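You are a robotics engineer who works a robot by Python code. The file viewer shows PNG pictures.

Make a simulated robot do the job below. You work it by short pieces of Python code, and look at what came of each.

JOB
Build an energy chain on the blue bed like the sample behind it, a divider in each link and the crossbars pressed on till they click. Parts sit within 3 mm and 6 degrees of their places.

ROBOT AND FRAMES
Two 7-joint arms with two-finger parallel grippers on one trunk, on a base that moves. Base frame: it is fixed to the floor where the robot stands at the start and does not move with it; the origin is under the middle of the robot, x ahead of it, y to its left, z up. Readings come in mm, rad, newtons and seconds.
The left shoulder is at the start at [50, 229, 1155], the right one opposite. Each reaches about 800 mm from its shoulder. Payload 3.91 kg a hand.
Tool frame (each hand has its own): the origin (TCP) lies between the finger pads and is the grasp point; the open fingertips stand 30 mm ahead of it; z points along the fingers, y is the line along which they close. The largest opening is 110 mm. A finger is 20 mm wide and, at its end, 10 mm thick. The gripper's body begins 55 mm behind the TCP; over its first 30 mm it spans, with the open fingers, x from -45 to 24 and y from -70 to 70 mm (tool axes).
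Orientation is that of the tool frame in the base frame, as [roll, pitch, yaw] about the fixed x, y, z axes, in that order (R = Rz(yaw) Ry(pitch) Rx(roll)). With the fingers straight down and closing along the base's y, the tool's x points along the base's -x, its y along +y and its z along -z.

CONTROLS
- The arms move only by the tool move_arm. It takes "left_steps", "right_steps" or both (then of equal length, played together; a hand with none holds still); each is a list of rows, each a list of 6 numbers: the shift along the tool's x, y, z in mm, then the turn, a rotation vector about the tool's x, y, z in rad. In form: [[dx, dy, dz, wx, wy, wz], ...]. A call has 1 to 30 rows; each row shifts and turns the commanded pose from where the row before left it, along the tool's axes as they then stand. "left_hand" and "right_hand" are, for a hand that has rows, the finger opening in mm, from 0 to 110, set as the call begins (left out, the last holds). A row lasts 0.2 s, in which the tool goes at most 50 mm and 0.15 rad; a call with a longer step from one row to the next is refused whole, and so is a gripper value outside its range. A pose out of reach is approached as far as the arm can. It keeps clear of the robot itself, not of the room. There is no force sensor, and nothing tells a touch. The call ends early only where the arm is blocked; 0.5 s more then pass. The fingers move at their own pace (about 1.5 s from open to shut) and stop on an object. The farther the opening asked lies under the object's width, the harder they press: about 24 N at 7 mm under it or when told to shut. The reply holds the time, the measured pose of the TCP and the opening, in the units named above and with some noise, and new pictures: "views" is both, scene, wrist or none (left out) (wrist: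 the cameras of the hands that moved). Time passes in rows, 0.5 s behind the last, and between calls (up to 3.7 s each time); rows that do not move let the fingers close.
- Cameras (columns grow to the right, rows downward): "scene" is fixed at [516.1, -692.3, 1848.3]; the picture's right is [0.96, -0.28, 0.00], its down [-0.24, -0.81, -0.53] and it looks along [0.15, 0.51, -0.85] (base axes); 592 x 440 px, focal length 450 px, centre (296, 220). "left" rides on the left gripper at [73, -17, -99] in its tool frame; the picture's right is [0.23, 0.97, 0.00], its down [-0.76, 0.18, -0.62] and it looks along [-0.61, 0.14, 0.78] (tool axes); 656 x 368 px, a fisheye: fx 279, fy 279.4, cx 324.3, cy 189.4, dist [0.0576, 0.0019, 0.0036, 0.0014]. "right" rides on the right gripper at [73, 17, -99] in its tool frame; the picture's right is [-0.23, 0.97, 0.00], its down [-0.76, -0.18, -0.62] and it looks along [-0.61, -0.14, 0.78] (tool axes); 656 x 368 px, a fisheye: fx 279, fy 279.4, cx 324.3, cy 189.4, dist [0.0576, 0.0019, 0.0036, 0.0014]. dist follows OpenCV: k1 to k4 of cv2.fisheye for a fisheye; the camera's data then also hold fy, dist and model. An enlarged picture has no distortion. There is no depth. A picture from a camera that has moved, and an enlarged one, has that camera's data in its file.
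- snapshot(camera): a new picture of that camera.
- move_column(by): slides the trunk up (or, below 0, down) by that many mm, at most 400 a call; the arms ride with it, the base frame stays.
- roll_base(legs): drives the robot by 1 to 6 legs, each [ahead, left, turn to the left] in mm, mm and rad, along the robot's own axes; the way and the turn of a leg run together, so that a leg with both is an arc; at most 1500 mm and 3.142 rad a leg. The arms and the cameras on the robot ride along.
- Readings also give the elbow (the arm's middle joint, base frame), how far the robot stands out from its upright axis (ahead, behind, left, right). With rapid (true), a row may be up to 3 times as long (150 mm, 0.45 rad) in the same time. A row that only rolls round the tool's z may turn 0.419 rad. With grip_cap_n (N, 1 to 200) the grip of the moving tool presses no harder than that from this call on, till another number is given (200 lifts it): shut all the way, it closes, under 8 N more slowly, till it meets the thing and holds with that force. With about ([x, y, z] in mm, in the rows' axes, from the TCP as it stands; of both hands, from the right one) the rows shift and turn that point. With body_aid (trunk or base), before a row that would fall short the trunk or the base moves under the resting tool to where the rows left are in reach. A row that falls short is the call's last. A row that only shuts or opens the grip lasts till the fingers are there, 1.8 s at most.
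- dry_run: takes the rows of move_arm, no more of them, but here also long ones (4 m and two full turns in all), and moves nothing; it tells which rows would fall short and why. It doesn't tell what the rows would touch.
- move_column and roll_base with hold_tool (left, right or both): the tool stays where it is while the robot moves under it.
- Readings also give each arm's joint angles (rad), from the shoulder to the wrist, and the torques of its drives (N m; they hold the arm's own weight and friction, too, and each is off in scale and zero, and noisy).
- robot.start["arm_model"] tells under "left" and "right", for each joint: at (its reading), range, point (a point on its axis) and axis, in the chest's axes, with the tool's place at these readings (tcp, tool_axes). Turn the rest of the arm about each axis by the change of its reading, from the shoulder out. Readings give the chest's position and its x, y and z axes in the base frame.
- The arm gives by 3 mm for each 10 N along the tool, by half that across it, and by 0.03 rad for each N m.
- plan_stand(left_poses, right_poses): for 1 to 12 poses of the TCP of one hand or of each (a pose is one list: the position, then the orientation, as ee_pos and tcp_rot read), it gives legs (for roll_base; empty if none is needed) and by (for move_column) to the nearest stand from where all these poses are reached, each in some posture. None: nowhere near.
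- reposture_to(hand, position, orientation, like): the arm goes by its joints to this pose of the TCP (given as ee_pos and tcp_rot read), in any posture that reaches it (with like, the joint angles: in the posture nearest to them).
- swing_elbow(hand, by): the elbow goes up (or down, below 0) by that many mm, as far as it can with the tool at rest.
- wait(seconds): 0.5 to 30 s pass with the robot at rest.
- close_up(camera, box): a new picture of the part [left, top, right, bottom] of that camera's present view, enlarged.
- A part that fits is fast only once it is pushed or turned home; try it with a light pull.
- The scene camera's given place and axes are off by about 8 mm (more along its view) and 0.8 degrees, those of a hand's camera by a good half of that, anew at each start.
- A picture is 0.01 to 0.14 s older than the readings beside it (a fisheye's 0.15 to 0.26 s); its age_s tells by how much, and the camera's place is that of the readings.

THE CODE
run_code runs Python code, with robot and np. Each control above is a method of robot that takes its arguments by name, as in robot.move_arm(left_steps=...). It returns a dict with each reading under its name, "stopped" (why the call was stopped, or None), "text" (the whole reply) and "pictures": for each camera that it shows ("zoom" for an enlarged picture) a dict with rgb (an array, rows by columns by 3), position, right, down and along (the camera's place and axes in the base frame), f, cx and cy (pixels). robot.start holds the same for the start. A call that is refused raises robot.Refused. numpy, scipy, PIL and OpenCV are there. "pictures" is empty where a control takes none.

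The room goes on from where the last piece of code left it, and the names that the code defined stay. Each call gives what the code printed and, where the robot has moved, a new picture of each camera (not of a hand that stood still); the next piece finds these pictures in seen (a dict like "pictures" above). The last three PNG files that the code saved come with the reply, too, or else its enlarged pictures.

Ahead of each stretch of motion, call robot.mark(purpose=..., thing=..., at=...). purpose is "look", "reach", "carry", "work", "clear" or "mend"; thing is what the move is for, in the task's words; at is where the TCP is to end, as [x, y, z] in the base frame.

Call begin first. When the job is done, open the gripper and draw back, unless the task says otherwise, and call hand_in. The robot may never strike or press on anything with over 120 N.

Request:
begin()

```text
The code runs in /workdir/runs/start0.
time: 0.0
left_ee_pos: [341.8, 82.0, 1164.9]
left_tcp_rot: [3.141, -0.001, 3.141]
left_opening: 109.9
left_joint angles: [1.918, 0.51, -1.281, 1.915, 2.032, -1.878, 1.522]
left_joint torques: [10.37, -0.4, 5.82, -1.79, -0.07, -0.02, 0.07]
left_elbow: [308.6, 365.2, 1254.4]
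right_ee_pos: [351.6, -222.5, 1146.9]
right_tcp_rot: [3.141, 0.0, 3.142]
right_opening: 110.0
right_joint angles: [1.766, 0.941, -1.157, 2.046, -1.176, 2.011, -1.922]
right_joint torques: [7.97, -1.44, 5.33, -1.46, -0.15, -0.06, 0.05]
right_elbow: [243.5, -469.0, 1203.4]
trunk travel left (down, up): [-375.0, 128.0]
robot x, y, heading: [-1.6, -0.8, -0.001]
stands out: [397.0, 295.0, 427.0, 537.0]
chest position: [-0.0, -0.6, 1156.6]
chest axes: [[1.0, 0.0, 0.0], [0.0, 1.0, 0.0], [0.0, 0.0, 1.0]]
at 0 s; pictures: scene, right, left
```

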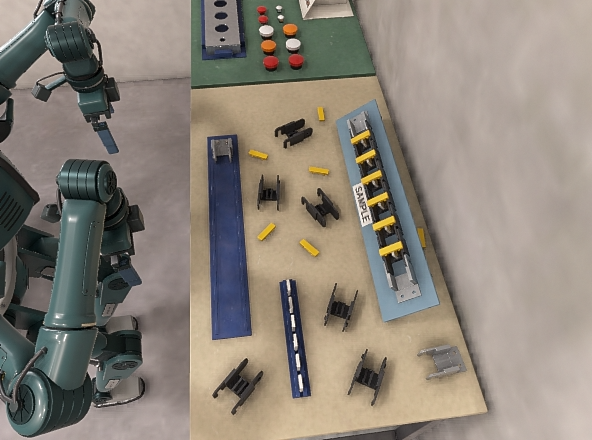

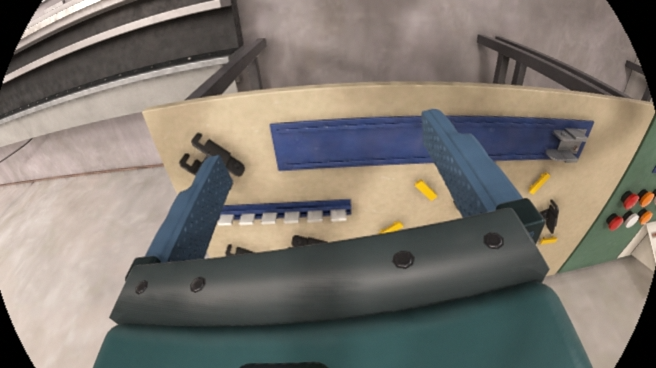

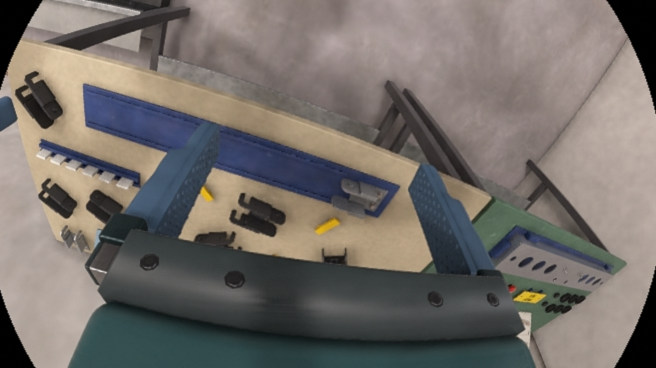

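```python
from PIL import Image
print(robot.start.keys())
print(robot.start['arm_model'])
def cu(cam,box,name):
    r=robot.close_up(camera=cam,box=box)
    p=r['pictures']['zoom']
    Image.fromarray(p['rgb']).save(name)
    print({k:v for k,v in p.items() if k!='rgb'},p['rgb'].shape)
    return p
z1=cu('scene',[325,95,425,195],'z1.png')
z2=cu('scene',[345,210,445,320],'z2.png')
z3=cu('scene',[195,100,345,240],'z3.png')
for k,p in robot.start['pictures'].items(): print(k,{k:v for k,v in p.items() if k!='rgb'})
```

```text
dict_keys(['stopped', 'text', 'time', 'left_ee_pos', 'left_tcp_rot', 'left_opening', 'left_joint angles', 'left_joint torques', 'left_elbow', 'right_ee_pos', 'right_tcp_rot', 'right_opening', 'right_joint angles', 'right_joint torques', 'right_elbow', 'trunk travel left (down, up)', 'robot x, y, heading', 'stands out', 'chest position', 'chest axes', 'pictures', 'arm_model'])
{'left': {'at': [1.91812, 0.50929, -1.28142, 1.91393, 2.03139, -1.87797, 1.52245], 'range': [[-1.15192, 2.96706], [-0.40143, 2.56563], [-2.56563, 2.56563], [0.03491, 2.51327], [-2.86234, 2.86234], [-2.00713, 2.00713], [-3.00197, 3.00197]], 'point': [[50.0, 164.6, 0.0], [50.0, 229.0, 0.0], [126.3, 274.3, 27.6], [311.3, 363.4, 100.7], [333.5, 275.6, 138.2], [342.9, 81.3, 199.9], [342.9, 81.3, 144.9]], 'axis': [[0.0, -1.0, 0.0], [-0.3404, 0.0, 0.9403], [-0.8209, -0.4876, -0.2972], [0.4571, -0.2491, -0.8538], [-0.0461, 0.9521, -0.3024], [-0.9988, -0.0483, 0.0001], [0.0001, 0.0, 1.0]], 'slides': [False, False, False, False, False, False, False], 'tcp': [342.9, 81.3, 9.9], 'tool_axes': [[-1.0, 0.0, 0.0001], [0.0, 1.0, 0.0], [-0.0001, 0.0, -1.0]]}, 'right': {'at': [1.76662, 0.94003, -1.15785, 2.04587, -1.17635, 2.00992, -1.92196], 'range': [[-1.15192, 2.96706], [-0.40143, 2.56563], [-2.56563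, 2.56563], [0.03491, 2.51327], [-2.86234, 2.86234], [-2.00713, 2.00713], [-3.00197, 3.00197]], 'point': [[50.0, -164.6, 0.0], [50.0, -229.0, 0.0], [103.8, -304.1, 10.7], [242.3, -468.6, 46.3], [288.3, -396.4, 94.1], [351.8, -223.1, 181.0], [351.8, -223.0, 126.0]], 'axis': [[0.0, -1.0, 0.0], [0.1946, 0.0, -0.9809], [0.5784, -0.8076, 0.1148], [-0.4962, -0.2367, 0.8354], [0.3112, 0.8498, 0.4256], [-0.939, 0.3439, -0.0002], [0.0003, 0.0003, -1.0]], 'slides': [False, False, False, False, False, False, False], 'tcp': [351.9, -223.0, -9.0], 'tool_axes': [[-1.0, 0.0, -0.0003], [0.0, 1.0, 0.0003], [0.0003, 0.0003, -1.0]]}}
{'position': array([ 516.1, -692.3, 1848.3]), 'right': array([ 0.9594, -0.282 ,  0.    ]), 'down': array([-0.2388, -0.8125, -0.5317]), 'along': array([ 0.1499,  0.5102, -0.8469]), 'f': 1978.4, 'cx': -51.6, 'cy': 550.0, 'age_s': 0.056} (440, 592, 3)
{'position': array([ 516.1, -692.3, 1848.3]), 'right': array([ 0.9594, -0.282 ,  0.    ]), 'down': array([-0.2388, -0.8125, -0.5317]), 'along': array([ 0.1499,  0.5102, -0.8469]), 'f': 1798.5, 'cx': -100.0, 'cy': 40.0, 'age_s': 0.056} (440, 592, 3)
{'position': array([ 516.1, -692.3, 1848.3]), 'right': array([ 0.9594, -0.282 ,  0.    ]), 'down': array([-0.2388, -0.8125, -0.5317]), 'along': array([ 0.1499,  0.5102, -0.8469]), 'f': 1413.1, 'cx': 377.7, 'cy': 377.1, 'age_s': 0.056} (440, 592, 3)
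scene {'position': array([ 516.1, -692.3, 1848.3]), 'right': array([ 0.9594, -0.282 ,  0.    ]), 'down': array([-0.2388, -0.8125, -0.5317]), 'along': array([ 0.1499,  0.5102, -0.8469]), 'f': 449.6, 'cx': 296.0, 'cy': 220.0, 'age_s': 0.056}
right {'position': array([ 277.6, -205.6, 1244.2]), 'right': array([ 2.261e-01,  9.741e-01, -3.000e-04]), 'down': array([ 0.7607, -0.1763,  0.6247]), 'along': array([ 0.6084, -0.1415, -0.7809]), 'f': 279.0, 'cx': 324.3, 'cy': 189.4, 'fy': 279.4, 'dist': array([0.0576, 0.0019, 0.0036, 0.0014]), 'model': 'fisheye', 'age_s': 0.199}
left {'position': array([ 268.9,   64.2, 1262.8]), 'right': array([-2.283e-01,  9.735e-01,  4.000e-04]), 'down': array([0.761 , 0.1782, 0.6238]), 'along': array([ 0.6073,  0.1428, -0.7815]), 'f': 279.0, 'cx': 324.3, 'cy': 189.4, 'fy': 279.4, 'dist': array([0.0576, 0.0019, 0.0036, 0.0014]), 'model': 'fisheye', 'age_s': 0.199}
at 0 s; pictures: z1.png, z2.png, z3.png
```

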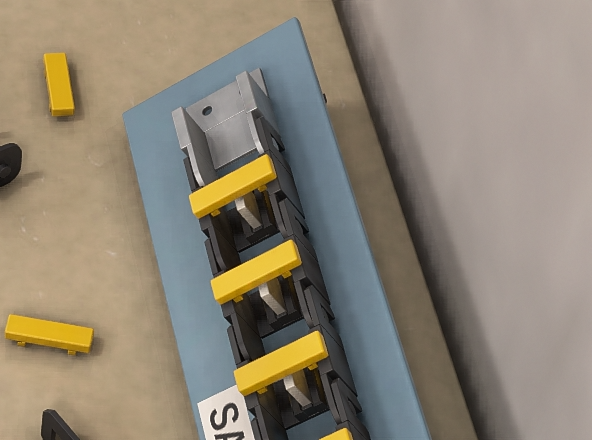

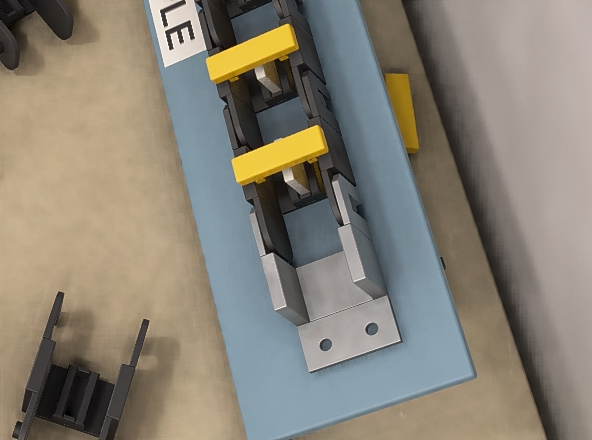

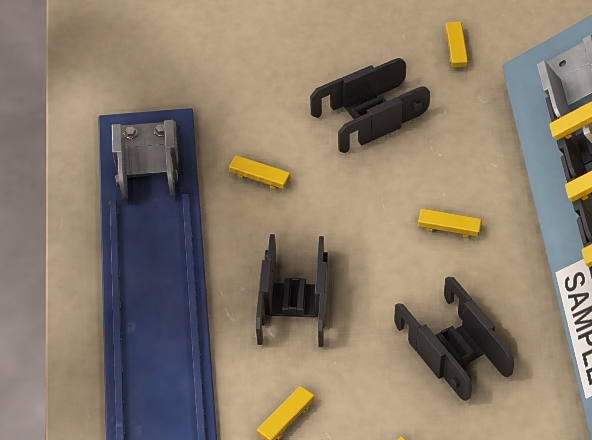

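```python
z1=cu('scene',[200,125,250,175],'z1.png')
z2=cu('scene',[245,165,345,235],'z2.png')
z3=cu('scene',[265,100,335,160],'z3.png')
```

```text
{'position': array([ 516.1, -692.3, 1848.3]), 'right': array([ 0.9594, -0.282 ,  0.    ]), 'down': array([-0.2388, -0.8125, -0.5317]), 'along': array([ 0.1499,  0.5102, -0.8469]), 'f': 3956.7, 'cx': 920.8, 'cy': 836.0, 'age_s': 0.056} (440, 592, 3)
{'position': array([ 516.1, -692.3, 1848.3]), 'right': array([ 0.9594, -0.282 ,  0.    ]), 'down': array([-0.2388, -0.8125, -0.5317]), 'along': array([ 0.1499,  0.5102, -0.8469]), 'f': 2661.8, 'cx': 301.9, 'cy': 338.4, 'age_s': 0.056} (440, 592, 3)
{'position': array([ 516.1, -692.3, 1848.3]), 'right': array([ 0.9594, -0.282 ,  0.    ]), 'down': array([-0.2388, -0.8125, -0.5317]), 'along': array([ 0.1499,  0.5102, -0.8469]), 'f': 3297.3, 'cx': 266.7, 'cy': 880.0, 'age_s': 0.056} (440, 592, 3)
at 0 s; pictures: z1.png, z2.png, z3.png
```

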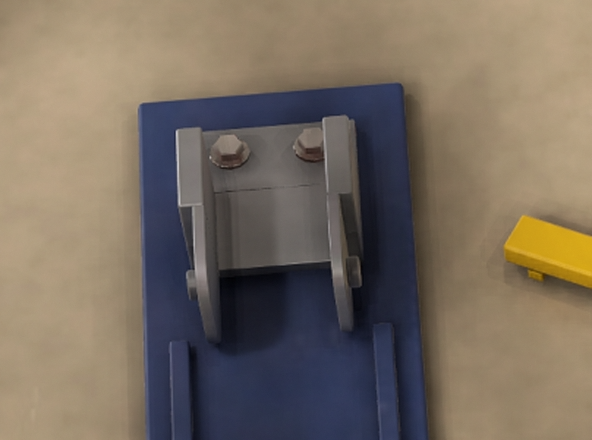

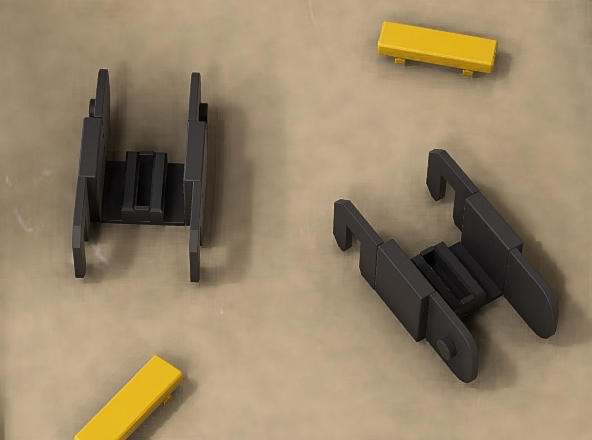

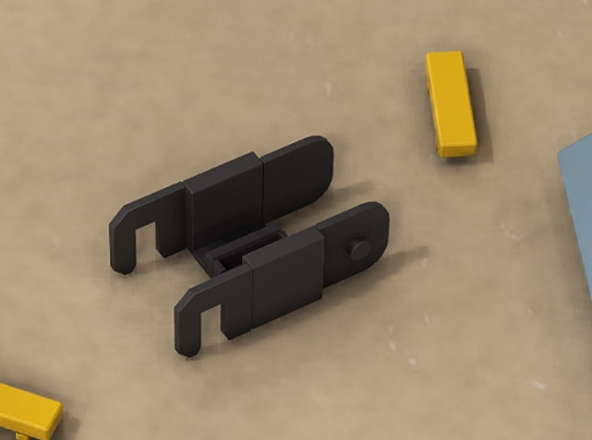

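```python
z1=cu('scene',[200,340,300,420],'z1.png')
z2=cu('scene',[265,270,365,345],'z2.png')
z3=cu('scene',[340,330,475,415],'z3.png')
```

```text
{'position': array([ 516.1, -692.3, 1848.3]), 'right': array([ 0.9594, -0.282 ,  0.    ]), 'down': array([-0.2388, -0.8125, -0.5317]), 'along': array([ 0.1499,  0.5102, -0.8469]), 'f': 2472.9, 'cx': 549.0, 'cy': -660.0, 'age_s': 0.056} (440, 592, 3)
{'position': array([ 516.1, -692.3, 1848.3]), 'right': array([ 0.9594, -0.282 ,  0.    ]), 'down': array([-0.2388, -0.8125, -0.5317]), 'along': array([ 0.1499,  0.5102, -0.8469]), 'f': 2637.8, 'cx': 184.5, 'cy': -293.3, 'age_s': 0.056} (440, 592, 3)
{'position': array([ 516.1, -692.3, 1848.3]), 'right': array([ 0.9594, -0.282 ,  0.    ]), 'down': array([-0.2388, -0.8125, -0.5317]), 'along': array([ 0.1499,  0.5102, -0.8469]), 'f': 1971.7, 'cx': -192.9, 'cy': -448.7, 'age_s': 0.056} (440, 592, 3)
at 0 s; pictures: z1.png, z2.png, z3.png
```

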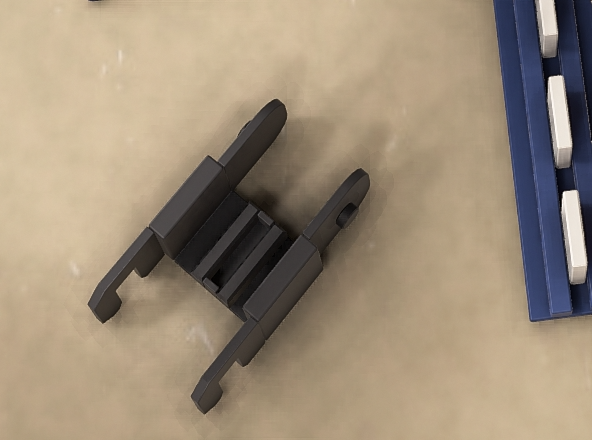

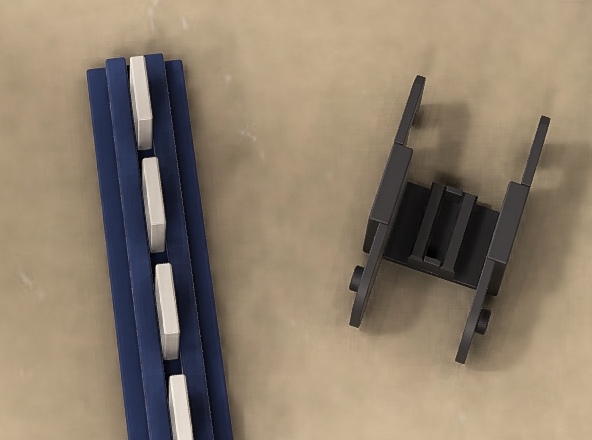

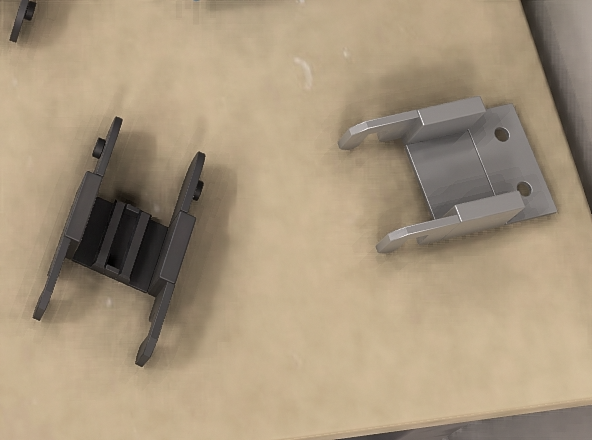

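```python
z1=cu('left',[320,160,410,230],'z1.png')
z2=cu('left',[200,175,310,255],'z2.png')
z3=cu('right',[210,180,360,260],'z3.png')
```

```text
{'position': array([ 268.9,   64.2, 1262.8]), 'right': array([-2.283e-01,  9.735e-01,  4.000e-04]), 'down': array([0.761 , 0.1782, 0.6238]), 'along': array([ 0.6073,  0.1428, -0.7815]), 'f': 1970.9, 'cx': 30.7, 'cy': 286.9, 'age_s': 0.199} (656, 656, 3)
{'position': array([ 268.9,   64.2, 1262.8]), 'right': array([-2.283e-01,  9.735e-01,  4.000e-04]), 'down': array([0.761 , 0.1782, 0.6238]), 'along': array([ 0.6073,  0.1428, -0.7815]), 'f': 1532.6, 'cx': 734.6, 'cy': 176.1, 'age_s': 0.199} (656, 656, 3)
{'position': array([ 277.6, -205.6, 1244.2]), 'right': array([ 2.261e-01,  9.741e-01, -3.000e-04]), 'down': array([ 0.7607, -0.1763,  0.6247]), 'along': array([ 0.6084, -0.1415, -0.7809]), 'f': 1153.4, 'cx': 504.8, 'cy': 192.5, 'age_s': 0.199} (656, 656, 3)
at 0 s; pictures: z1.png, z2.png, z3.png
```

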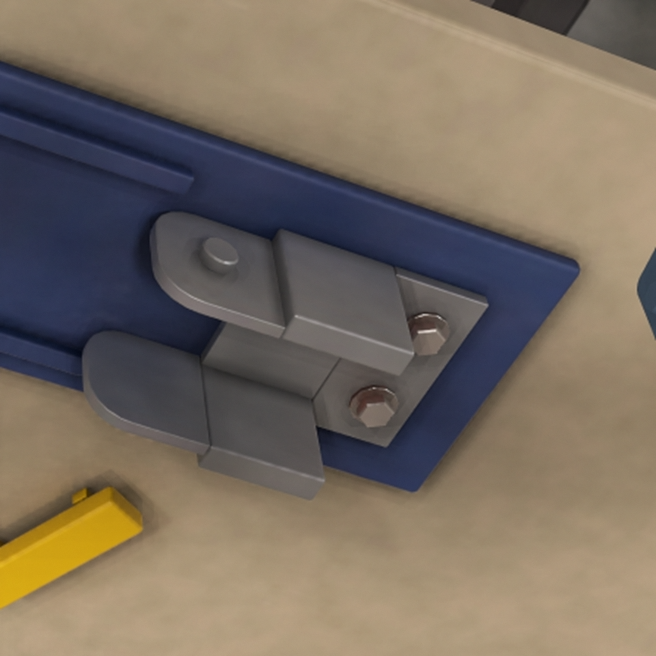

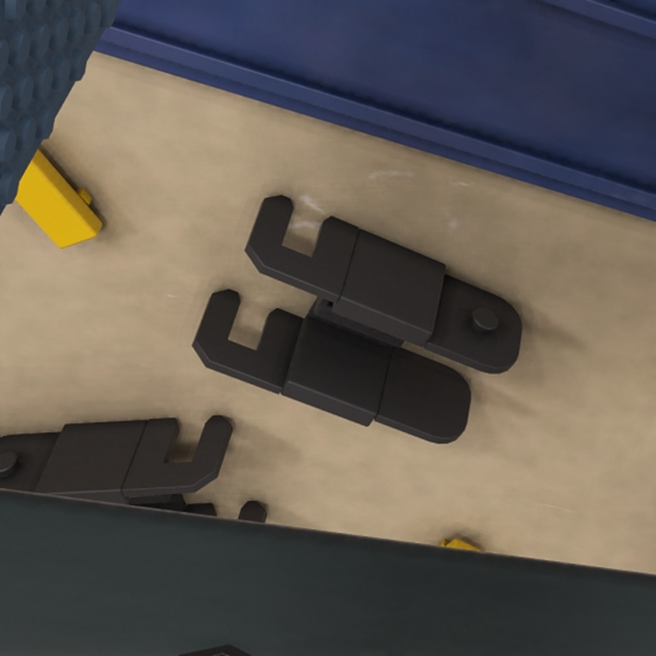

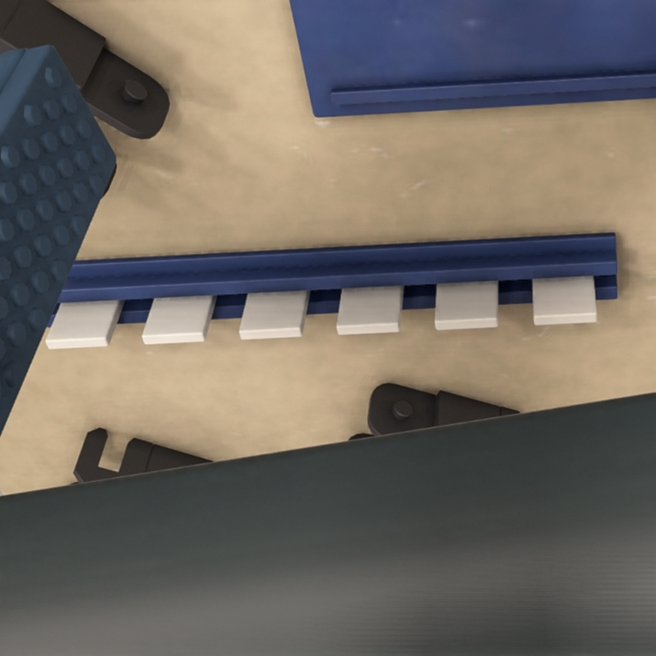

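```python
z1=cu('scene',[385,205,465,275],'z1.png')
z2=cu('scene',[345,160,425,240],'z2.png')
z3=cu('scene',[365,230,445,330],'z3.png')
```

```text
{'position': array([ 516.1, -692.3, 1848.3]), 'right': array([ 0.9594, -0.282 ,  0.    ]), 'down': array([-0.2388, -0.8125, -0.5317]), 'along': array([ 0.1499,  0.5102, -0.8469]), 'f': 2826.2, 'cx': -514.9, 'cy': 94.3, 'age_s': 0.056} (440, 592, 3)
{'position': array([ 516.1, -692.3, 1848.3]), 'right': array([ 0.9594, -0.282 ,  0.    ]), 'down': array([-0.2388, -0.8125, -0.5317]), 'along': array([ 0.1499,  0.5102, -0.8469]), 'f': 2472.9, 'cx': -193.5, 'cy': 330.0, 'age_s': 0.056} (440, 592, 3)
{'position': array([ 516.1, -692.3, 1848.3]), 'right': array([ 0.9594, -0.282 ,  0.    ]), 'down': array([-0.2388, -0.8125, -0.5317]), 'along': array([ 0.1499,  0.5102, -0.8469]), 'f': 1978.4, 'cx': -183.6, 'cy': -44.0, 'age_s': 0.056} (440, 592, 3)
at 0 s; pictures: z1.png, z2.png, z3.png
```

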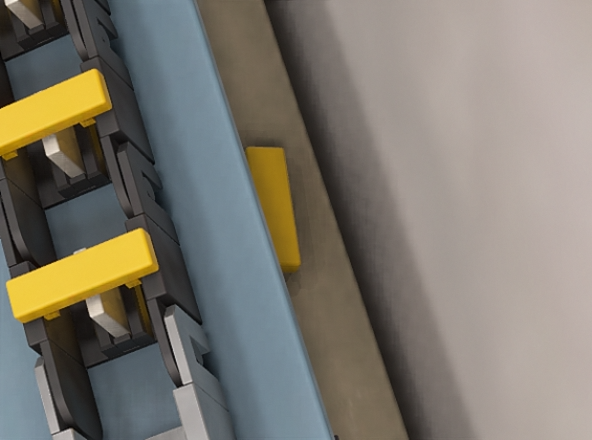

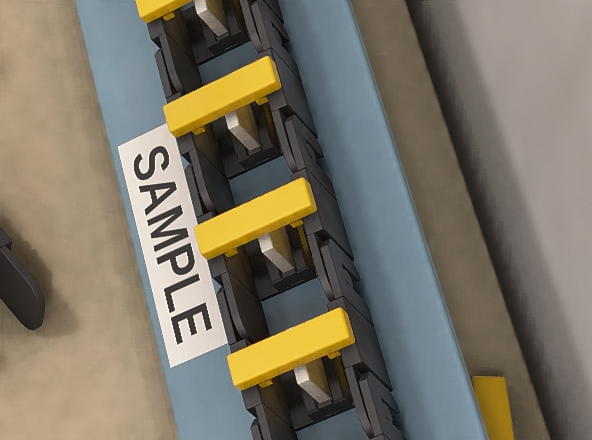

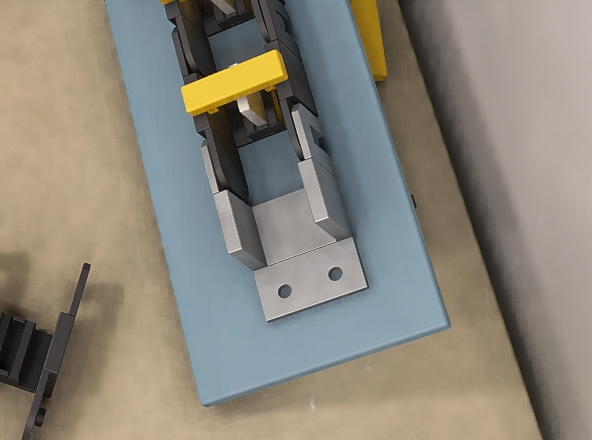

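```python
import cv2, pickle
from scipy.spatial.transform import Rotation as Rot
from PIL import ImageDraw
np.set_printoptions(precision=2,suppress=True,linewidth=150)
def Rc(p): return np.array([p['right'],p['down'],p['along']],float).T
def ray(p,uv):
    u,v=uv
    x=(u-p['cx'])/p['f']; y=(v-p['cy'])/p.get('fy',p['f'])
    if p.get('model')=='fisheye':
        td=np.hypot(x,y); t=td; k=p['dist']
        for _ in range(20):
            t=td/(1+k[0]*t**2+k[1]*t**4+k[2]*t**6+k[3]*t**8)
        d=np.array([np.sin(t)*x/td,np.sin(t)*y/td,np.cos(t)])
    else: d=np.array([x,y,1.])
    d=Rc(p)@d
    return np.array(p['position'],float),d/np.linalg.norm(d)
def proj(p,X):
    X=np.atleast_2d(X); q=(X-p['position'])@Rc(p)
    if p.get('model')=='fisheye':
        r=np.hypot(q[:,0],q[:,1]); t=np.arctan2(r,q[:,2]); k=p['dist']
        td=t*(1+k[0]*t**2+k[1]*t**4+k[2]*t**6+k[3]*t**8)
        x=q[:,0]/r*td; y=q[:,1]/r*td
    else: x=q[:,0]/q[:,2]; y=q[:,1]/q[:,2]
    return np.c_[p['cx']+p['f']*x,p['cy']+p.get('fy',p['f'])*y]
def onz(p,uv,z):
    o,d=ray(p,uv); return o+d*(z-o[2])/d[2]
def tri(*obs):
    A=np.zeros((3,3));b=np.zeros(3);rs=[]
    for p,uv in obs:
        o,d=ray(p,uv);M=np.eye(3)-np.outer(d,d);A+=M;b+=M@o;rs.append((o,M))
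    X=np.linalg.solve(A,b)
    return X,np.array([np.linalg.norm(M@(X-o)) for o,M in rs])
P={}
def cu(cam,box,name,key=None):
    r=robot.close_up(camera=cam,box=[int(round(b)) for b in box])
    p=r['pictures']['zoom']; p['cam']=cam
    if name: Image.fromarray(p['rgb']).save(name)
    if key: P[key]=p
    return p
S0=robot.start['pictures']
s,l,r=S0['scene'],S0['left'],S0['right']
print(tri((s,(207,136.5)),(l,(400,186)),(r,(594,121))))
print(tri((s,(237,134.5)),(l,(378,217)),(r,(578,159))))
print(tri((s,(212.5,339)),(l,(83,84)),(r,(270,123))))
print(tri((s,(251.5,335)),(l,(85,125)),(r,(278,170))))
print(tri((s,(321,113)),(r,(548,240))))
print(tri((s,(258,154)),(l,(328,226)),(r,(540,183))))
print(tri((s,(266,232)),(r,(426,190))))
```

```text
(array([526.35, 259.05, 868.05]), array([ 9.79, 11.02,  1.3 ]))
(array([612.4 , 247.51, 864.8 ]), array([11.27, 10.85,  0.44]))
(array([ 436.62, -333.99,  853.66]), array([15.06, 13.76,  5.47]))
(array([ 522.07, -349.12,  854.82]), array([15.07, 12.74,  5.25]))
(array([872.91, 255.81, 860.75]), array([3.72, 3.72]))
(array([654.73, 156.26, 866.86]), array([12.22, 11.89,  0.81]))
(array([ 609.89, -103.34,  864.64]), array([8.51, 8.51]))
at 0 s; pictures: none, as the robot has not moved
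```

```python
def mosaic(cam,base,region,K=6):
    # high-res picture in the camera's own model, K times
    x0,y0,x1,y1=region
    W=int((x1-x0)*K);H=int((y1-y0)*K)
    m={k:v for k,v in base.items() if k!='rgb'}
    m['f']=base['f']*K; m['fy']=base.get('fy',base['f'])*K
    m['cx']=(base['cx']-x0)*K; m['cy']=(base['cy']-y0)*K; m['cam']=cam
    return m,W,H
# find how the zoom's pixel convention relates to the base picture
p=cu('scene',[200,120,296,192],None)
print(p['f']/s['f'],p['cx'],p['cy'],p['rgb'].shape)
p=cu('left',[320,150,420,250],None)
print(p['f']/l['f'],p['cx'],p['cy'],p['rgb'].shape)
p=cu('left',[180,100,280,200],'z1.png')
print(p['f']/l['f'],p['cx'],p['cy'],p['rgb'].shape)
p=cu('left',[390,150,490,250],'z2.png')
p=cu('right',[400,100,500,200],'z3.png')
```

```text
6.1114323843416365 589.3 611.1 (440, 592, 3)
6.272759856630824 27.2 257.0 (656, 656, 3)
5.646594982078853 907.9 576.3 (656, 656, 3)
at 0 s; pictures: z1.png, z2.png, z3.png
```

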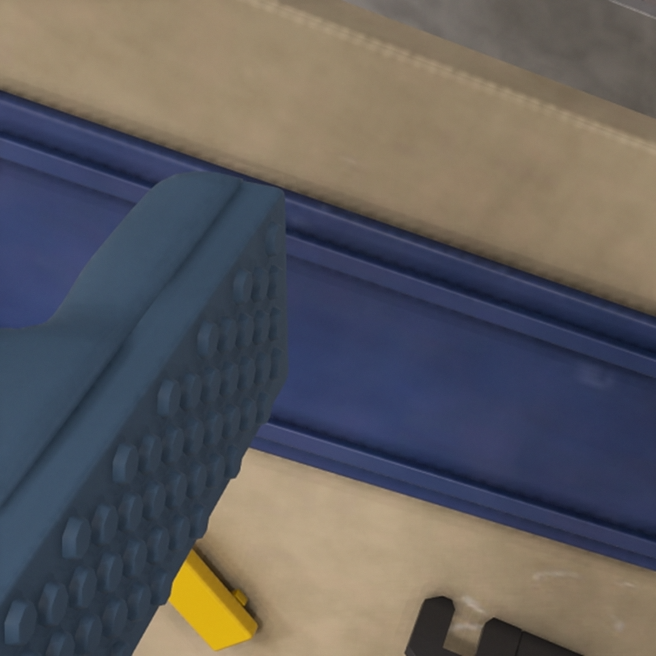

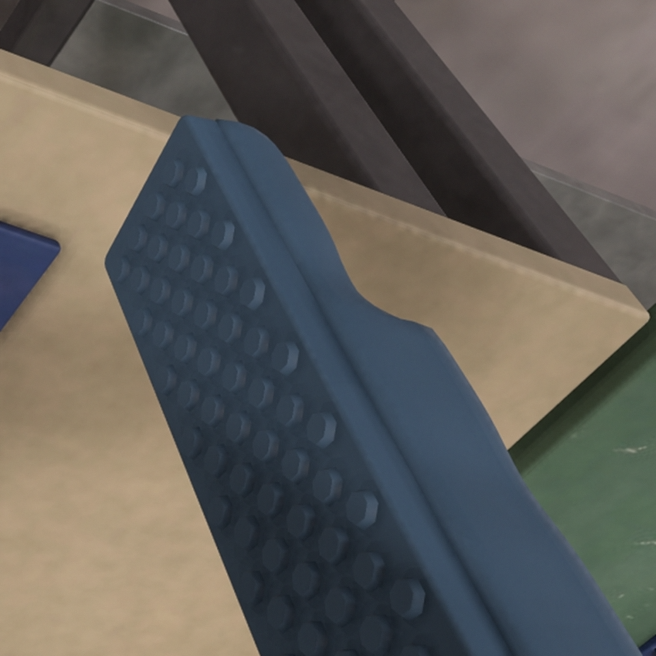

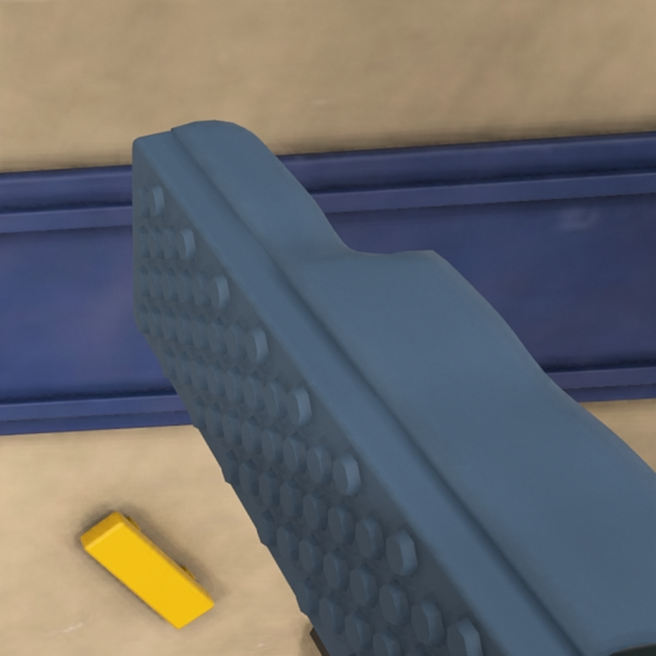

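```python
def crop(cam,base,uv,half=16,size=240):
    # take an enlarged picture round uv (base picture px), return pinhole crop of given size
    u,v=uv
    Wb,Hb=(592,440) if cam=='scene' else (656,368)
    hw,hh=(49,36.5) if cam=='scene' else (50,50)
    x0=np.clip(u-hw,0,Wb-2*hw); y0=np.clip(v-hh,0,Hb-2*hh)
    p=cu(cam,[x0,y0,x0+2*hw,y0+2*hh],None)
    o,d=ray(base,uv); c=proj(p,p['position']+d*500)[0]
    return sub(p,c,size)
def sub(p,c,size,scale=1):
    w=size/scale
    x0=int(round(c[0]-w/2)); y0=int(round(c[1]-w/2))
    M=np.array([[scale,0,-x0*scale+(scale-1)/2],[0,scale,-y0*scale+(scale-1)/2]],float)
    q=dict(p); q['rgb']=cv2.warpAffine(p['rgb'],M,(size,size),flags=cv2.INTER_CUBIC)
    q['f']=p['f']*scale; q['cx']=(p['cx']-x0)*scale; q['cy']=(p['cy']-y0)*scale
    if 'fy' in p: q['fy']=p['fy']*scale
    return q
def montage(ps,name,cols=4,labels=None,gam=1.0):
    size=ps[0]['rgb'].shape[0]; rows=(len(ps)+cols-1)//cols
    im=Image.new('RGB',(cols*size,rows*size))
    for i,p in enumerate(ps):
        t=Image.fromarray((255*(p['rgb']/255.)**gam).astype(np.uint8)); d=ImageDraw.Draw(t)
        d.text((3,3),str(labels[i] if labels else i),fill=(255,0,0)); d.rectangle([0,0,size-1,size-1],outline=(255,255,255))
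        im.paste(t,((i%cols)*size,(i//cols)*size))
    im.save(name)
pts={'scene':[(207,136.5),(237,134.5),(212.5,339),(251.5,335),(258,154),(266,232),(321,113),(309,247),(289,283),(301,393),(191,88),(222,143)],
'left':[(400,186),(378,217),(83,84),(85,125),(328,226),(137,178),(42,150),(495,198),(374,200),(18,42)],
'right':[(594,121),(578,159),(270,123),(278,170),(540,183),(426,190),(548,240),(392,228),(345,210),(144,111),(575,140)]}
C0={c:[crop(c,S0[c],uv) for uv in pts[c]] for c in pts}
for i,c in enumerate(pts): montage(C0[c],f'z{i+1}.png',gam=0.8)
```

```text
at 0 s; pictures: z1.png, z2.png, z3.png
```

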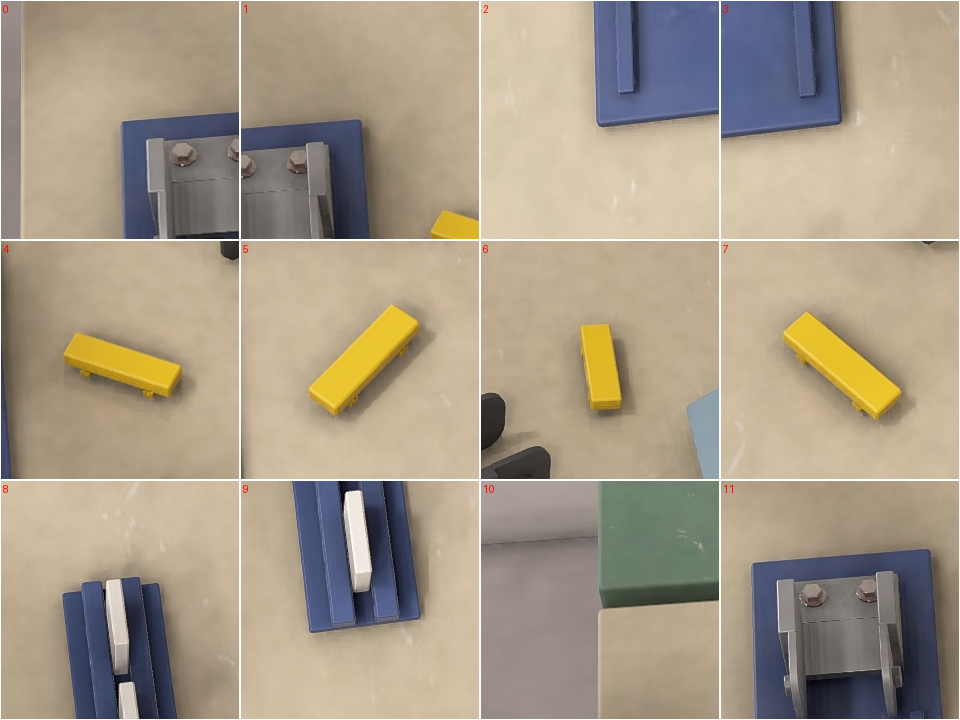

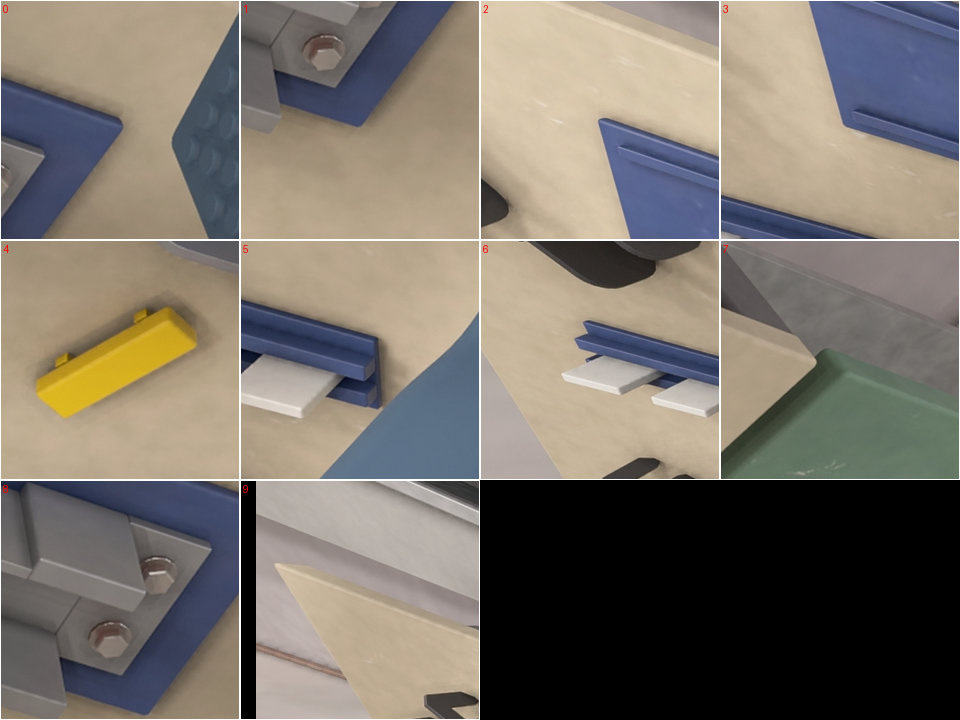

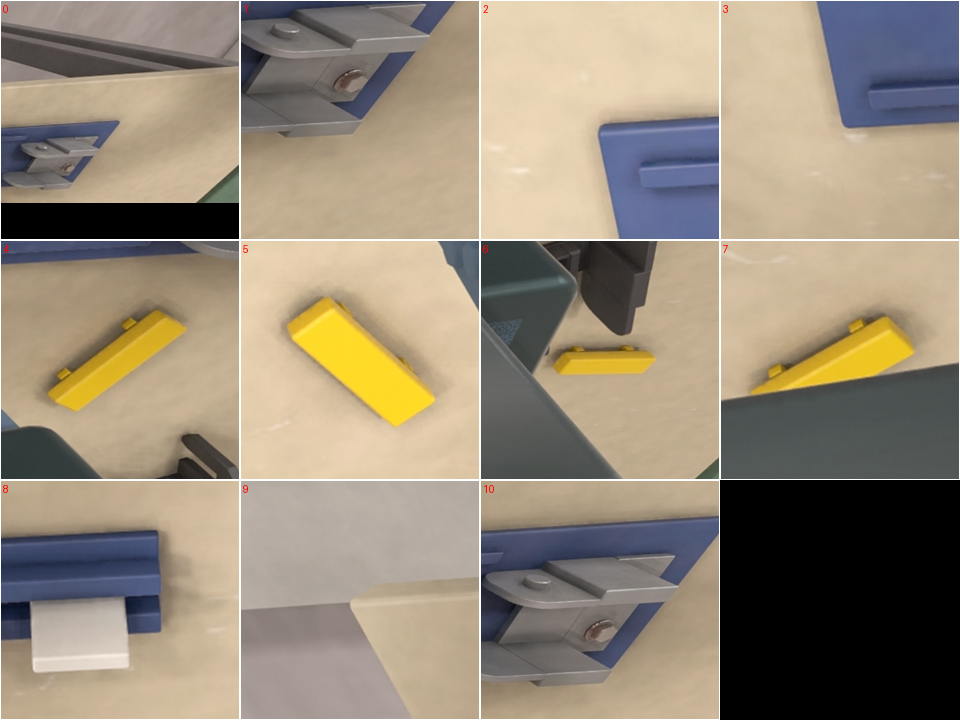

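```python
from scipy.optimize import least_squares
def pick(ps,xy,cols=4):
    size=ps[0]['rgb'].shape[0]
    i=int(xy[0]//size)+cols*int(xy[1]//size)
    return ps[i],(xy[0]%size,xy[1]%size)
def pose(rd,h): return np.array(rd[h+'_ee_pos'],float),Rot.from_euler('xyz',rd[h+'_tcp_rot']).as_matrix()
picks={'scene':dict(bedA=(121,121),bedB=(361,119),bedC=(597,122),bedD=(842,120),bolt2=(298,159),railN=(626,92),railF=(808,93),
   c4a=(76,332),c4b=(182,366),c4c=(170,386),c4d=(64,352),c5a=(393,304),c5b=(420,322),c5c=(335,410),c5d=(309,390),rackN=(63,593),rackF=(160,583),d1a=(113,579),d1b=(121,645),tabA=(599,610)),
 'left':dict(bedA=(123,128),bedB=(360,127),bedC=(599,122),bedD=(845,127),bolt2=(323,56),c4d=(168,316),c4a=(197,343),c4c=(38,387),c4b=(66,418),rackN=(378,340),rackF=(382,408),d1a=(303,414),tabA=(817,364),railN=(618,152),railF=(854,119)),
 'right':dict(bedA=(119,121),bedC=(599,130),bedD=(844,127),bolt2=(350,82),c4d=(161,315),c4a=(186,328),c4c=(49,397),c4b=(76,411),c5d=(331,305),c5c=(288,331),c5a=(435,400),c5b=(395,427),rackN=(158,535),rackF=(160,631),d1a=(129,663),d1b=(33,666),railN=(641,180),railF=(870,102))}
OB=[(c,n)+pick(C0[c],xy) for c in picks for n,xy in picks[c].items()]
names=sorted({o[1] for o in OB})
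def corr(p,e):
    # e: rotation (rad) and shift (mm), in the camera's own axes
    q=dict(p); R=Rc(p); R2=R@Rot.from_rotvec(e[:3]).as_matrix()
    q['position']=np.array(p['position'])+R@e[3:]; q['right'],q['down'],q['along']=R2.T
    return q
X0={n:tri(*[(o[2],o[3]) for o in OB if o[1]==n])[0] for n in names}
cams=['scene','left','right']
def res(x):
    E={c:x[6*i:6*i+6] for i,c in enumerate(cams)}
    X={n:x[18+3*i:21+3*i] for i,n in enumerate(names)}
    out=[]
    for c,n,p,uv in OB: out+=list((proj(corr(p,E[c]),X[n])[0]-uv)/1.5)
    for c in cams:
        k=1 if c=='scene' else 0.6
        out+=list(E[c][:3]/(0.009*k))+list(E[c][3:]/(np.array([5,5,8])*k))
    for g in (['bedA','bedB','bedC','bedD'],['c4a','c4b','c4c','c4d','c5a','c5b','c5c','c5d']):
        z=np.array([X[n][2] for n in g]); out+=list((z-z.mean())/0.5)
    return np.array(out)
x0=np.r_[np.zeros(18),np.concatenate([X0[n] for n in names])]
sol=least_squares(res,x0,x_scale='jac',loss='soft_l1')
E={c:sol.x[6*i:6*i+6] for i,c in enumerate(cams)}
X={n:sol.x[18+3*i:21+3*i] for i,n in enumerate(names)}
for c in cams: print(c,np.degrees(E[c][:3]),E[c][3:])
for n in names: print(n,X[n])
print(np.round(res(sol.x)[:2*len(OB)]*1.5,1))
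zl1=cu('left',[180,100,280,200],None); zl2=cu('left',[390,150,490,250],None); zr1=cu('right',[400,100,500,200],None)
for h,p,uvs in (('left',zl1,[(286,190),(287,383)]),('left',zl2,[(184,117),(105,262)]),('right',zr1,[(133,143),(135,320)])):
    t,R=pose(robot.start,h)
    for e in (np.zeros(6),E[h]):
      for uv in uvs:
        o,d=ray(corr(p,e),uv); o=R.T@(o-t); d=R.T@d
        print(h,o+d*(30-o[2])/d[2])
```

```text
scene [ 0.57  0.62 -0.28] [ 2.21 -5.4   4.19]
left [-0.07  0.03  0.42] [ 0.91 -7.04 -1.51]
right [0.02 0.06 0.22] [-1.09  2.84  0.89]
bedA [542.26 278.22 852.79]
bedB [629.37 263.76 852.51]
bedC [ 441.31 -330.54  852.84]
bedD [ 528.88 -345.45  852.62]
bolt2 [593.9  237.31 861.5 ]
c4a [654.34 189.08 858.36]
c4b [698.06 155.23 858.3 ]
c4c [687.67 143.1  857.34]
c4d [645.15 176.84 857.95]
c5a [647.98 -71.   858.2 ]
c5b [656.77 -83.17 858.22]
c5c [ 610.18 -115.49  857.85]
c5d [ 602.45 -102.7   857.96]
d1a [ 641.26 -249.41  882.5 ]
d1b [ 636.72 -276.77  881.85]
rackF [ 663.   -241.65  849.51]
rackN [ 623.99 -235.21  849.66]
railF [ 519.15 -333.79  858.19]
railN [ 454.48 -323.51  857.86]
tabA [528.56 498.67 848.86]
[ 0.5 -0.3 -0.9 -0.6  0.3  0.7 -0.9  0.2  0.5 -0.2  0.4 -0.7 -0.1  0.6  0.6  0.   0.5 -1.2 -2.2  3.5 -0.2  3.2  0.8 -0.6  0.8 -0.4 -1.2  0.8 -0.4
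 -0.1  0.2  0.3 -0.5 -0.1  0.3 -0.5  0.3 -1.3 -0.  -0.   0.1 -0.7 -0.5  0.4  0.2 -1.4  0.6 -0.3 -0.3 -0.7 -0.   0.5  0.7  0.1 -0.7  1.9  0.4 -0.8
 -0.4  0.2  0.7  0.2 -0.2  0.3 -0.  -0.  -0.   1.1 -0.2 -1.  -0.1  0.7  0.6  0.3 -0.1  1.   0.6  0.3  0.9  0.3 -1.1 -1.1  3.6  1.  -1.3 -0.2 -0.1
  0.3  0.5  1.4 -0.3 -0.9 -0.2 -0.9  0.5 -0.3 -0.7  0.3 -0.2 -0.5 -0.7 -0.4 -0.7 -0.8  0.8  0.5]
left [  2.92 -56.86  30.  ]
left [-17.2  -56.98  30.  ]
left [ 11.47 -56.13  30.  ]
left [ -8.11 -56.36  30.  ]
left [ 3.95 54.59 30.  ]
left [-15.04  54.63  30.  ]
left [11.59 52.66 30.  ]
left [-6.98 52.6  30.  ]
right [12.01 52.51 30.  ]
right [-6.76 52.67 30.  ]
right [ 8.83 51.43 30.  ]
right [-10.13  51.55  30.  ]
at 0 s; pictures: 055_zoom.png, 056_zoom.png, 057_zoom.png
```

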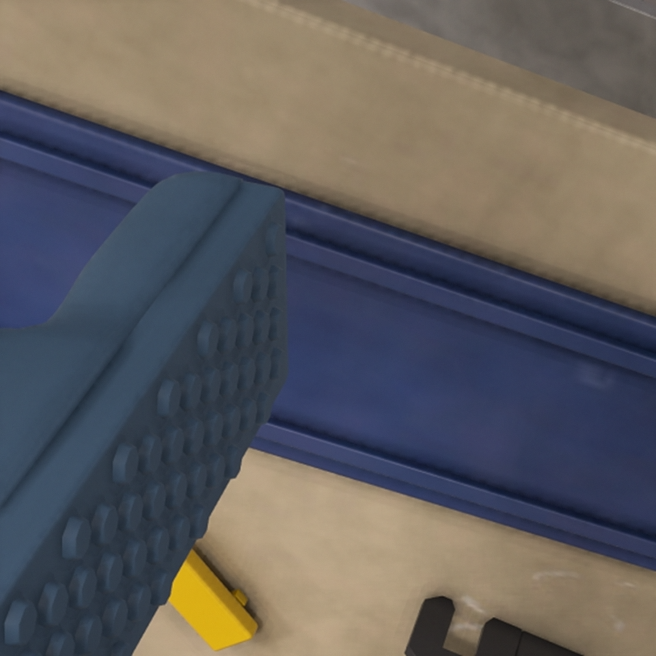

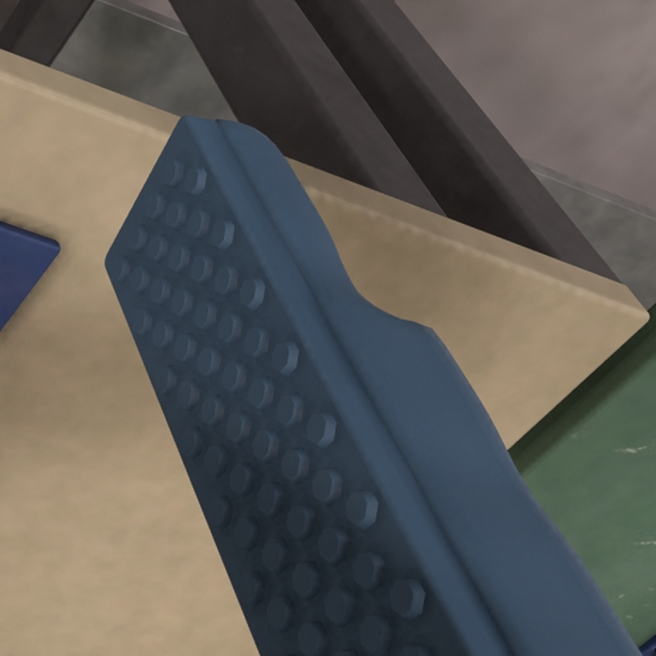

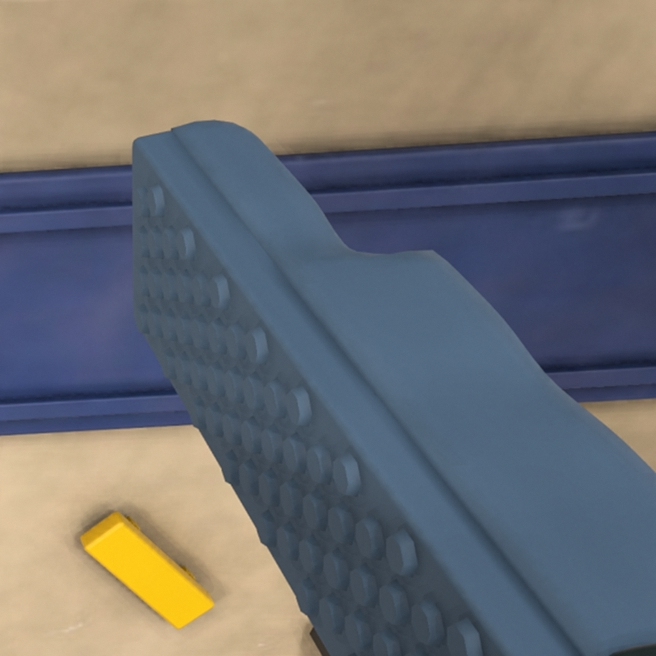

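```python
def big(cam,base,uv,size=480,scale=1.5):
    u,v=uv
    Wb,Hb=(592,440) if cam=='scene' else (656,368)
    hw,hh=(49,36.5) if cam=='scene' else (50,50)
    x0=np.clip(u-hw,0,Wb-2*hw); y0=np.clip(v-hh,0,Hb-2*hh)
    p=cu(cam,[x0,y0,x0+2*hw,y0+2*hh],None)
    o,d=ray(base,uv); c=proj(p,p['position']+d*500)[0]
    return sub(p,c,size,scale)
B1=[big('scene',s,(269,192),480,1.8),big('left',l,(258,214),480,1.2),big('scene',s,(294,133),480,1.8),big('scene',s,(321,207),480,1.7)]
montage(B1,'z1.png',cols=2,gam=0.55)
B2=[big('scene',s,(222,149),480,2.2),big('left',l,(362,197),480,1.2),big('right',r,(570,145),480,1.8),big('scene',s,(341,307),480,1.4)]
montage(B2,'z2.png',cols=2,gam=0.7)
B3=[big('right',r,(212,165),480,1.0),big('scene',s,(441,363),480,1.4),big('scene',s,(238,385),480,1.2),big('scene',s,(369,377),480,1.2)]
montage(B3,'z3.png',cols=2,gam=0.6)
```

```text
at 0 s; pictures: z1.png, z2.png, z3.png
```

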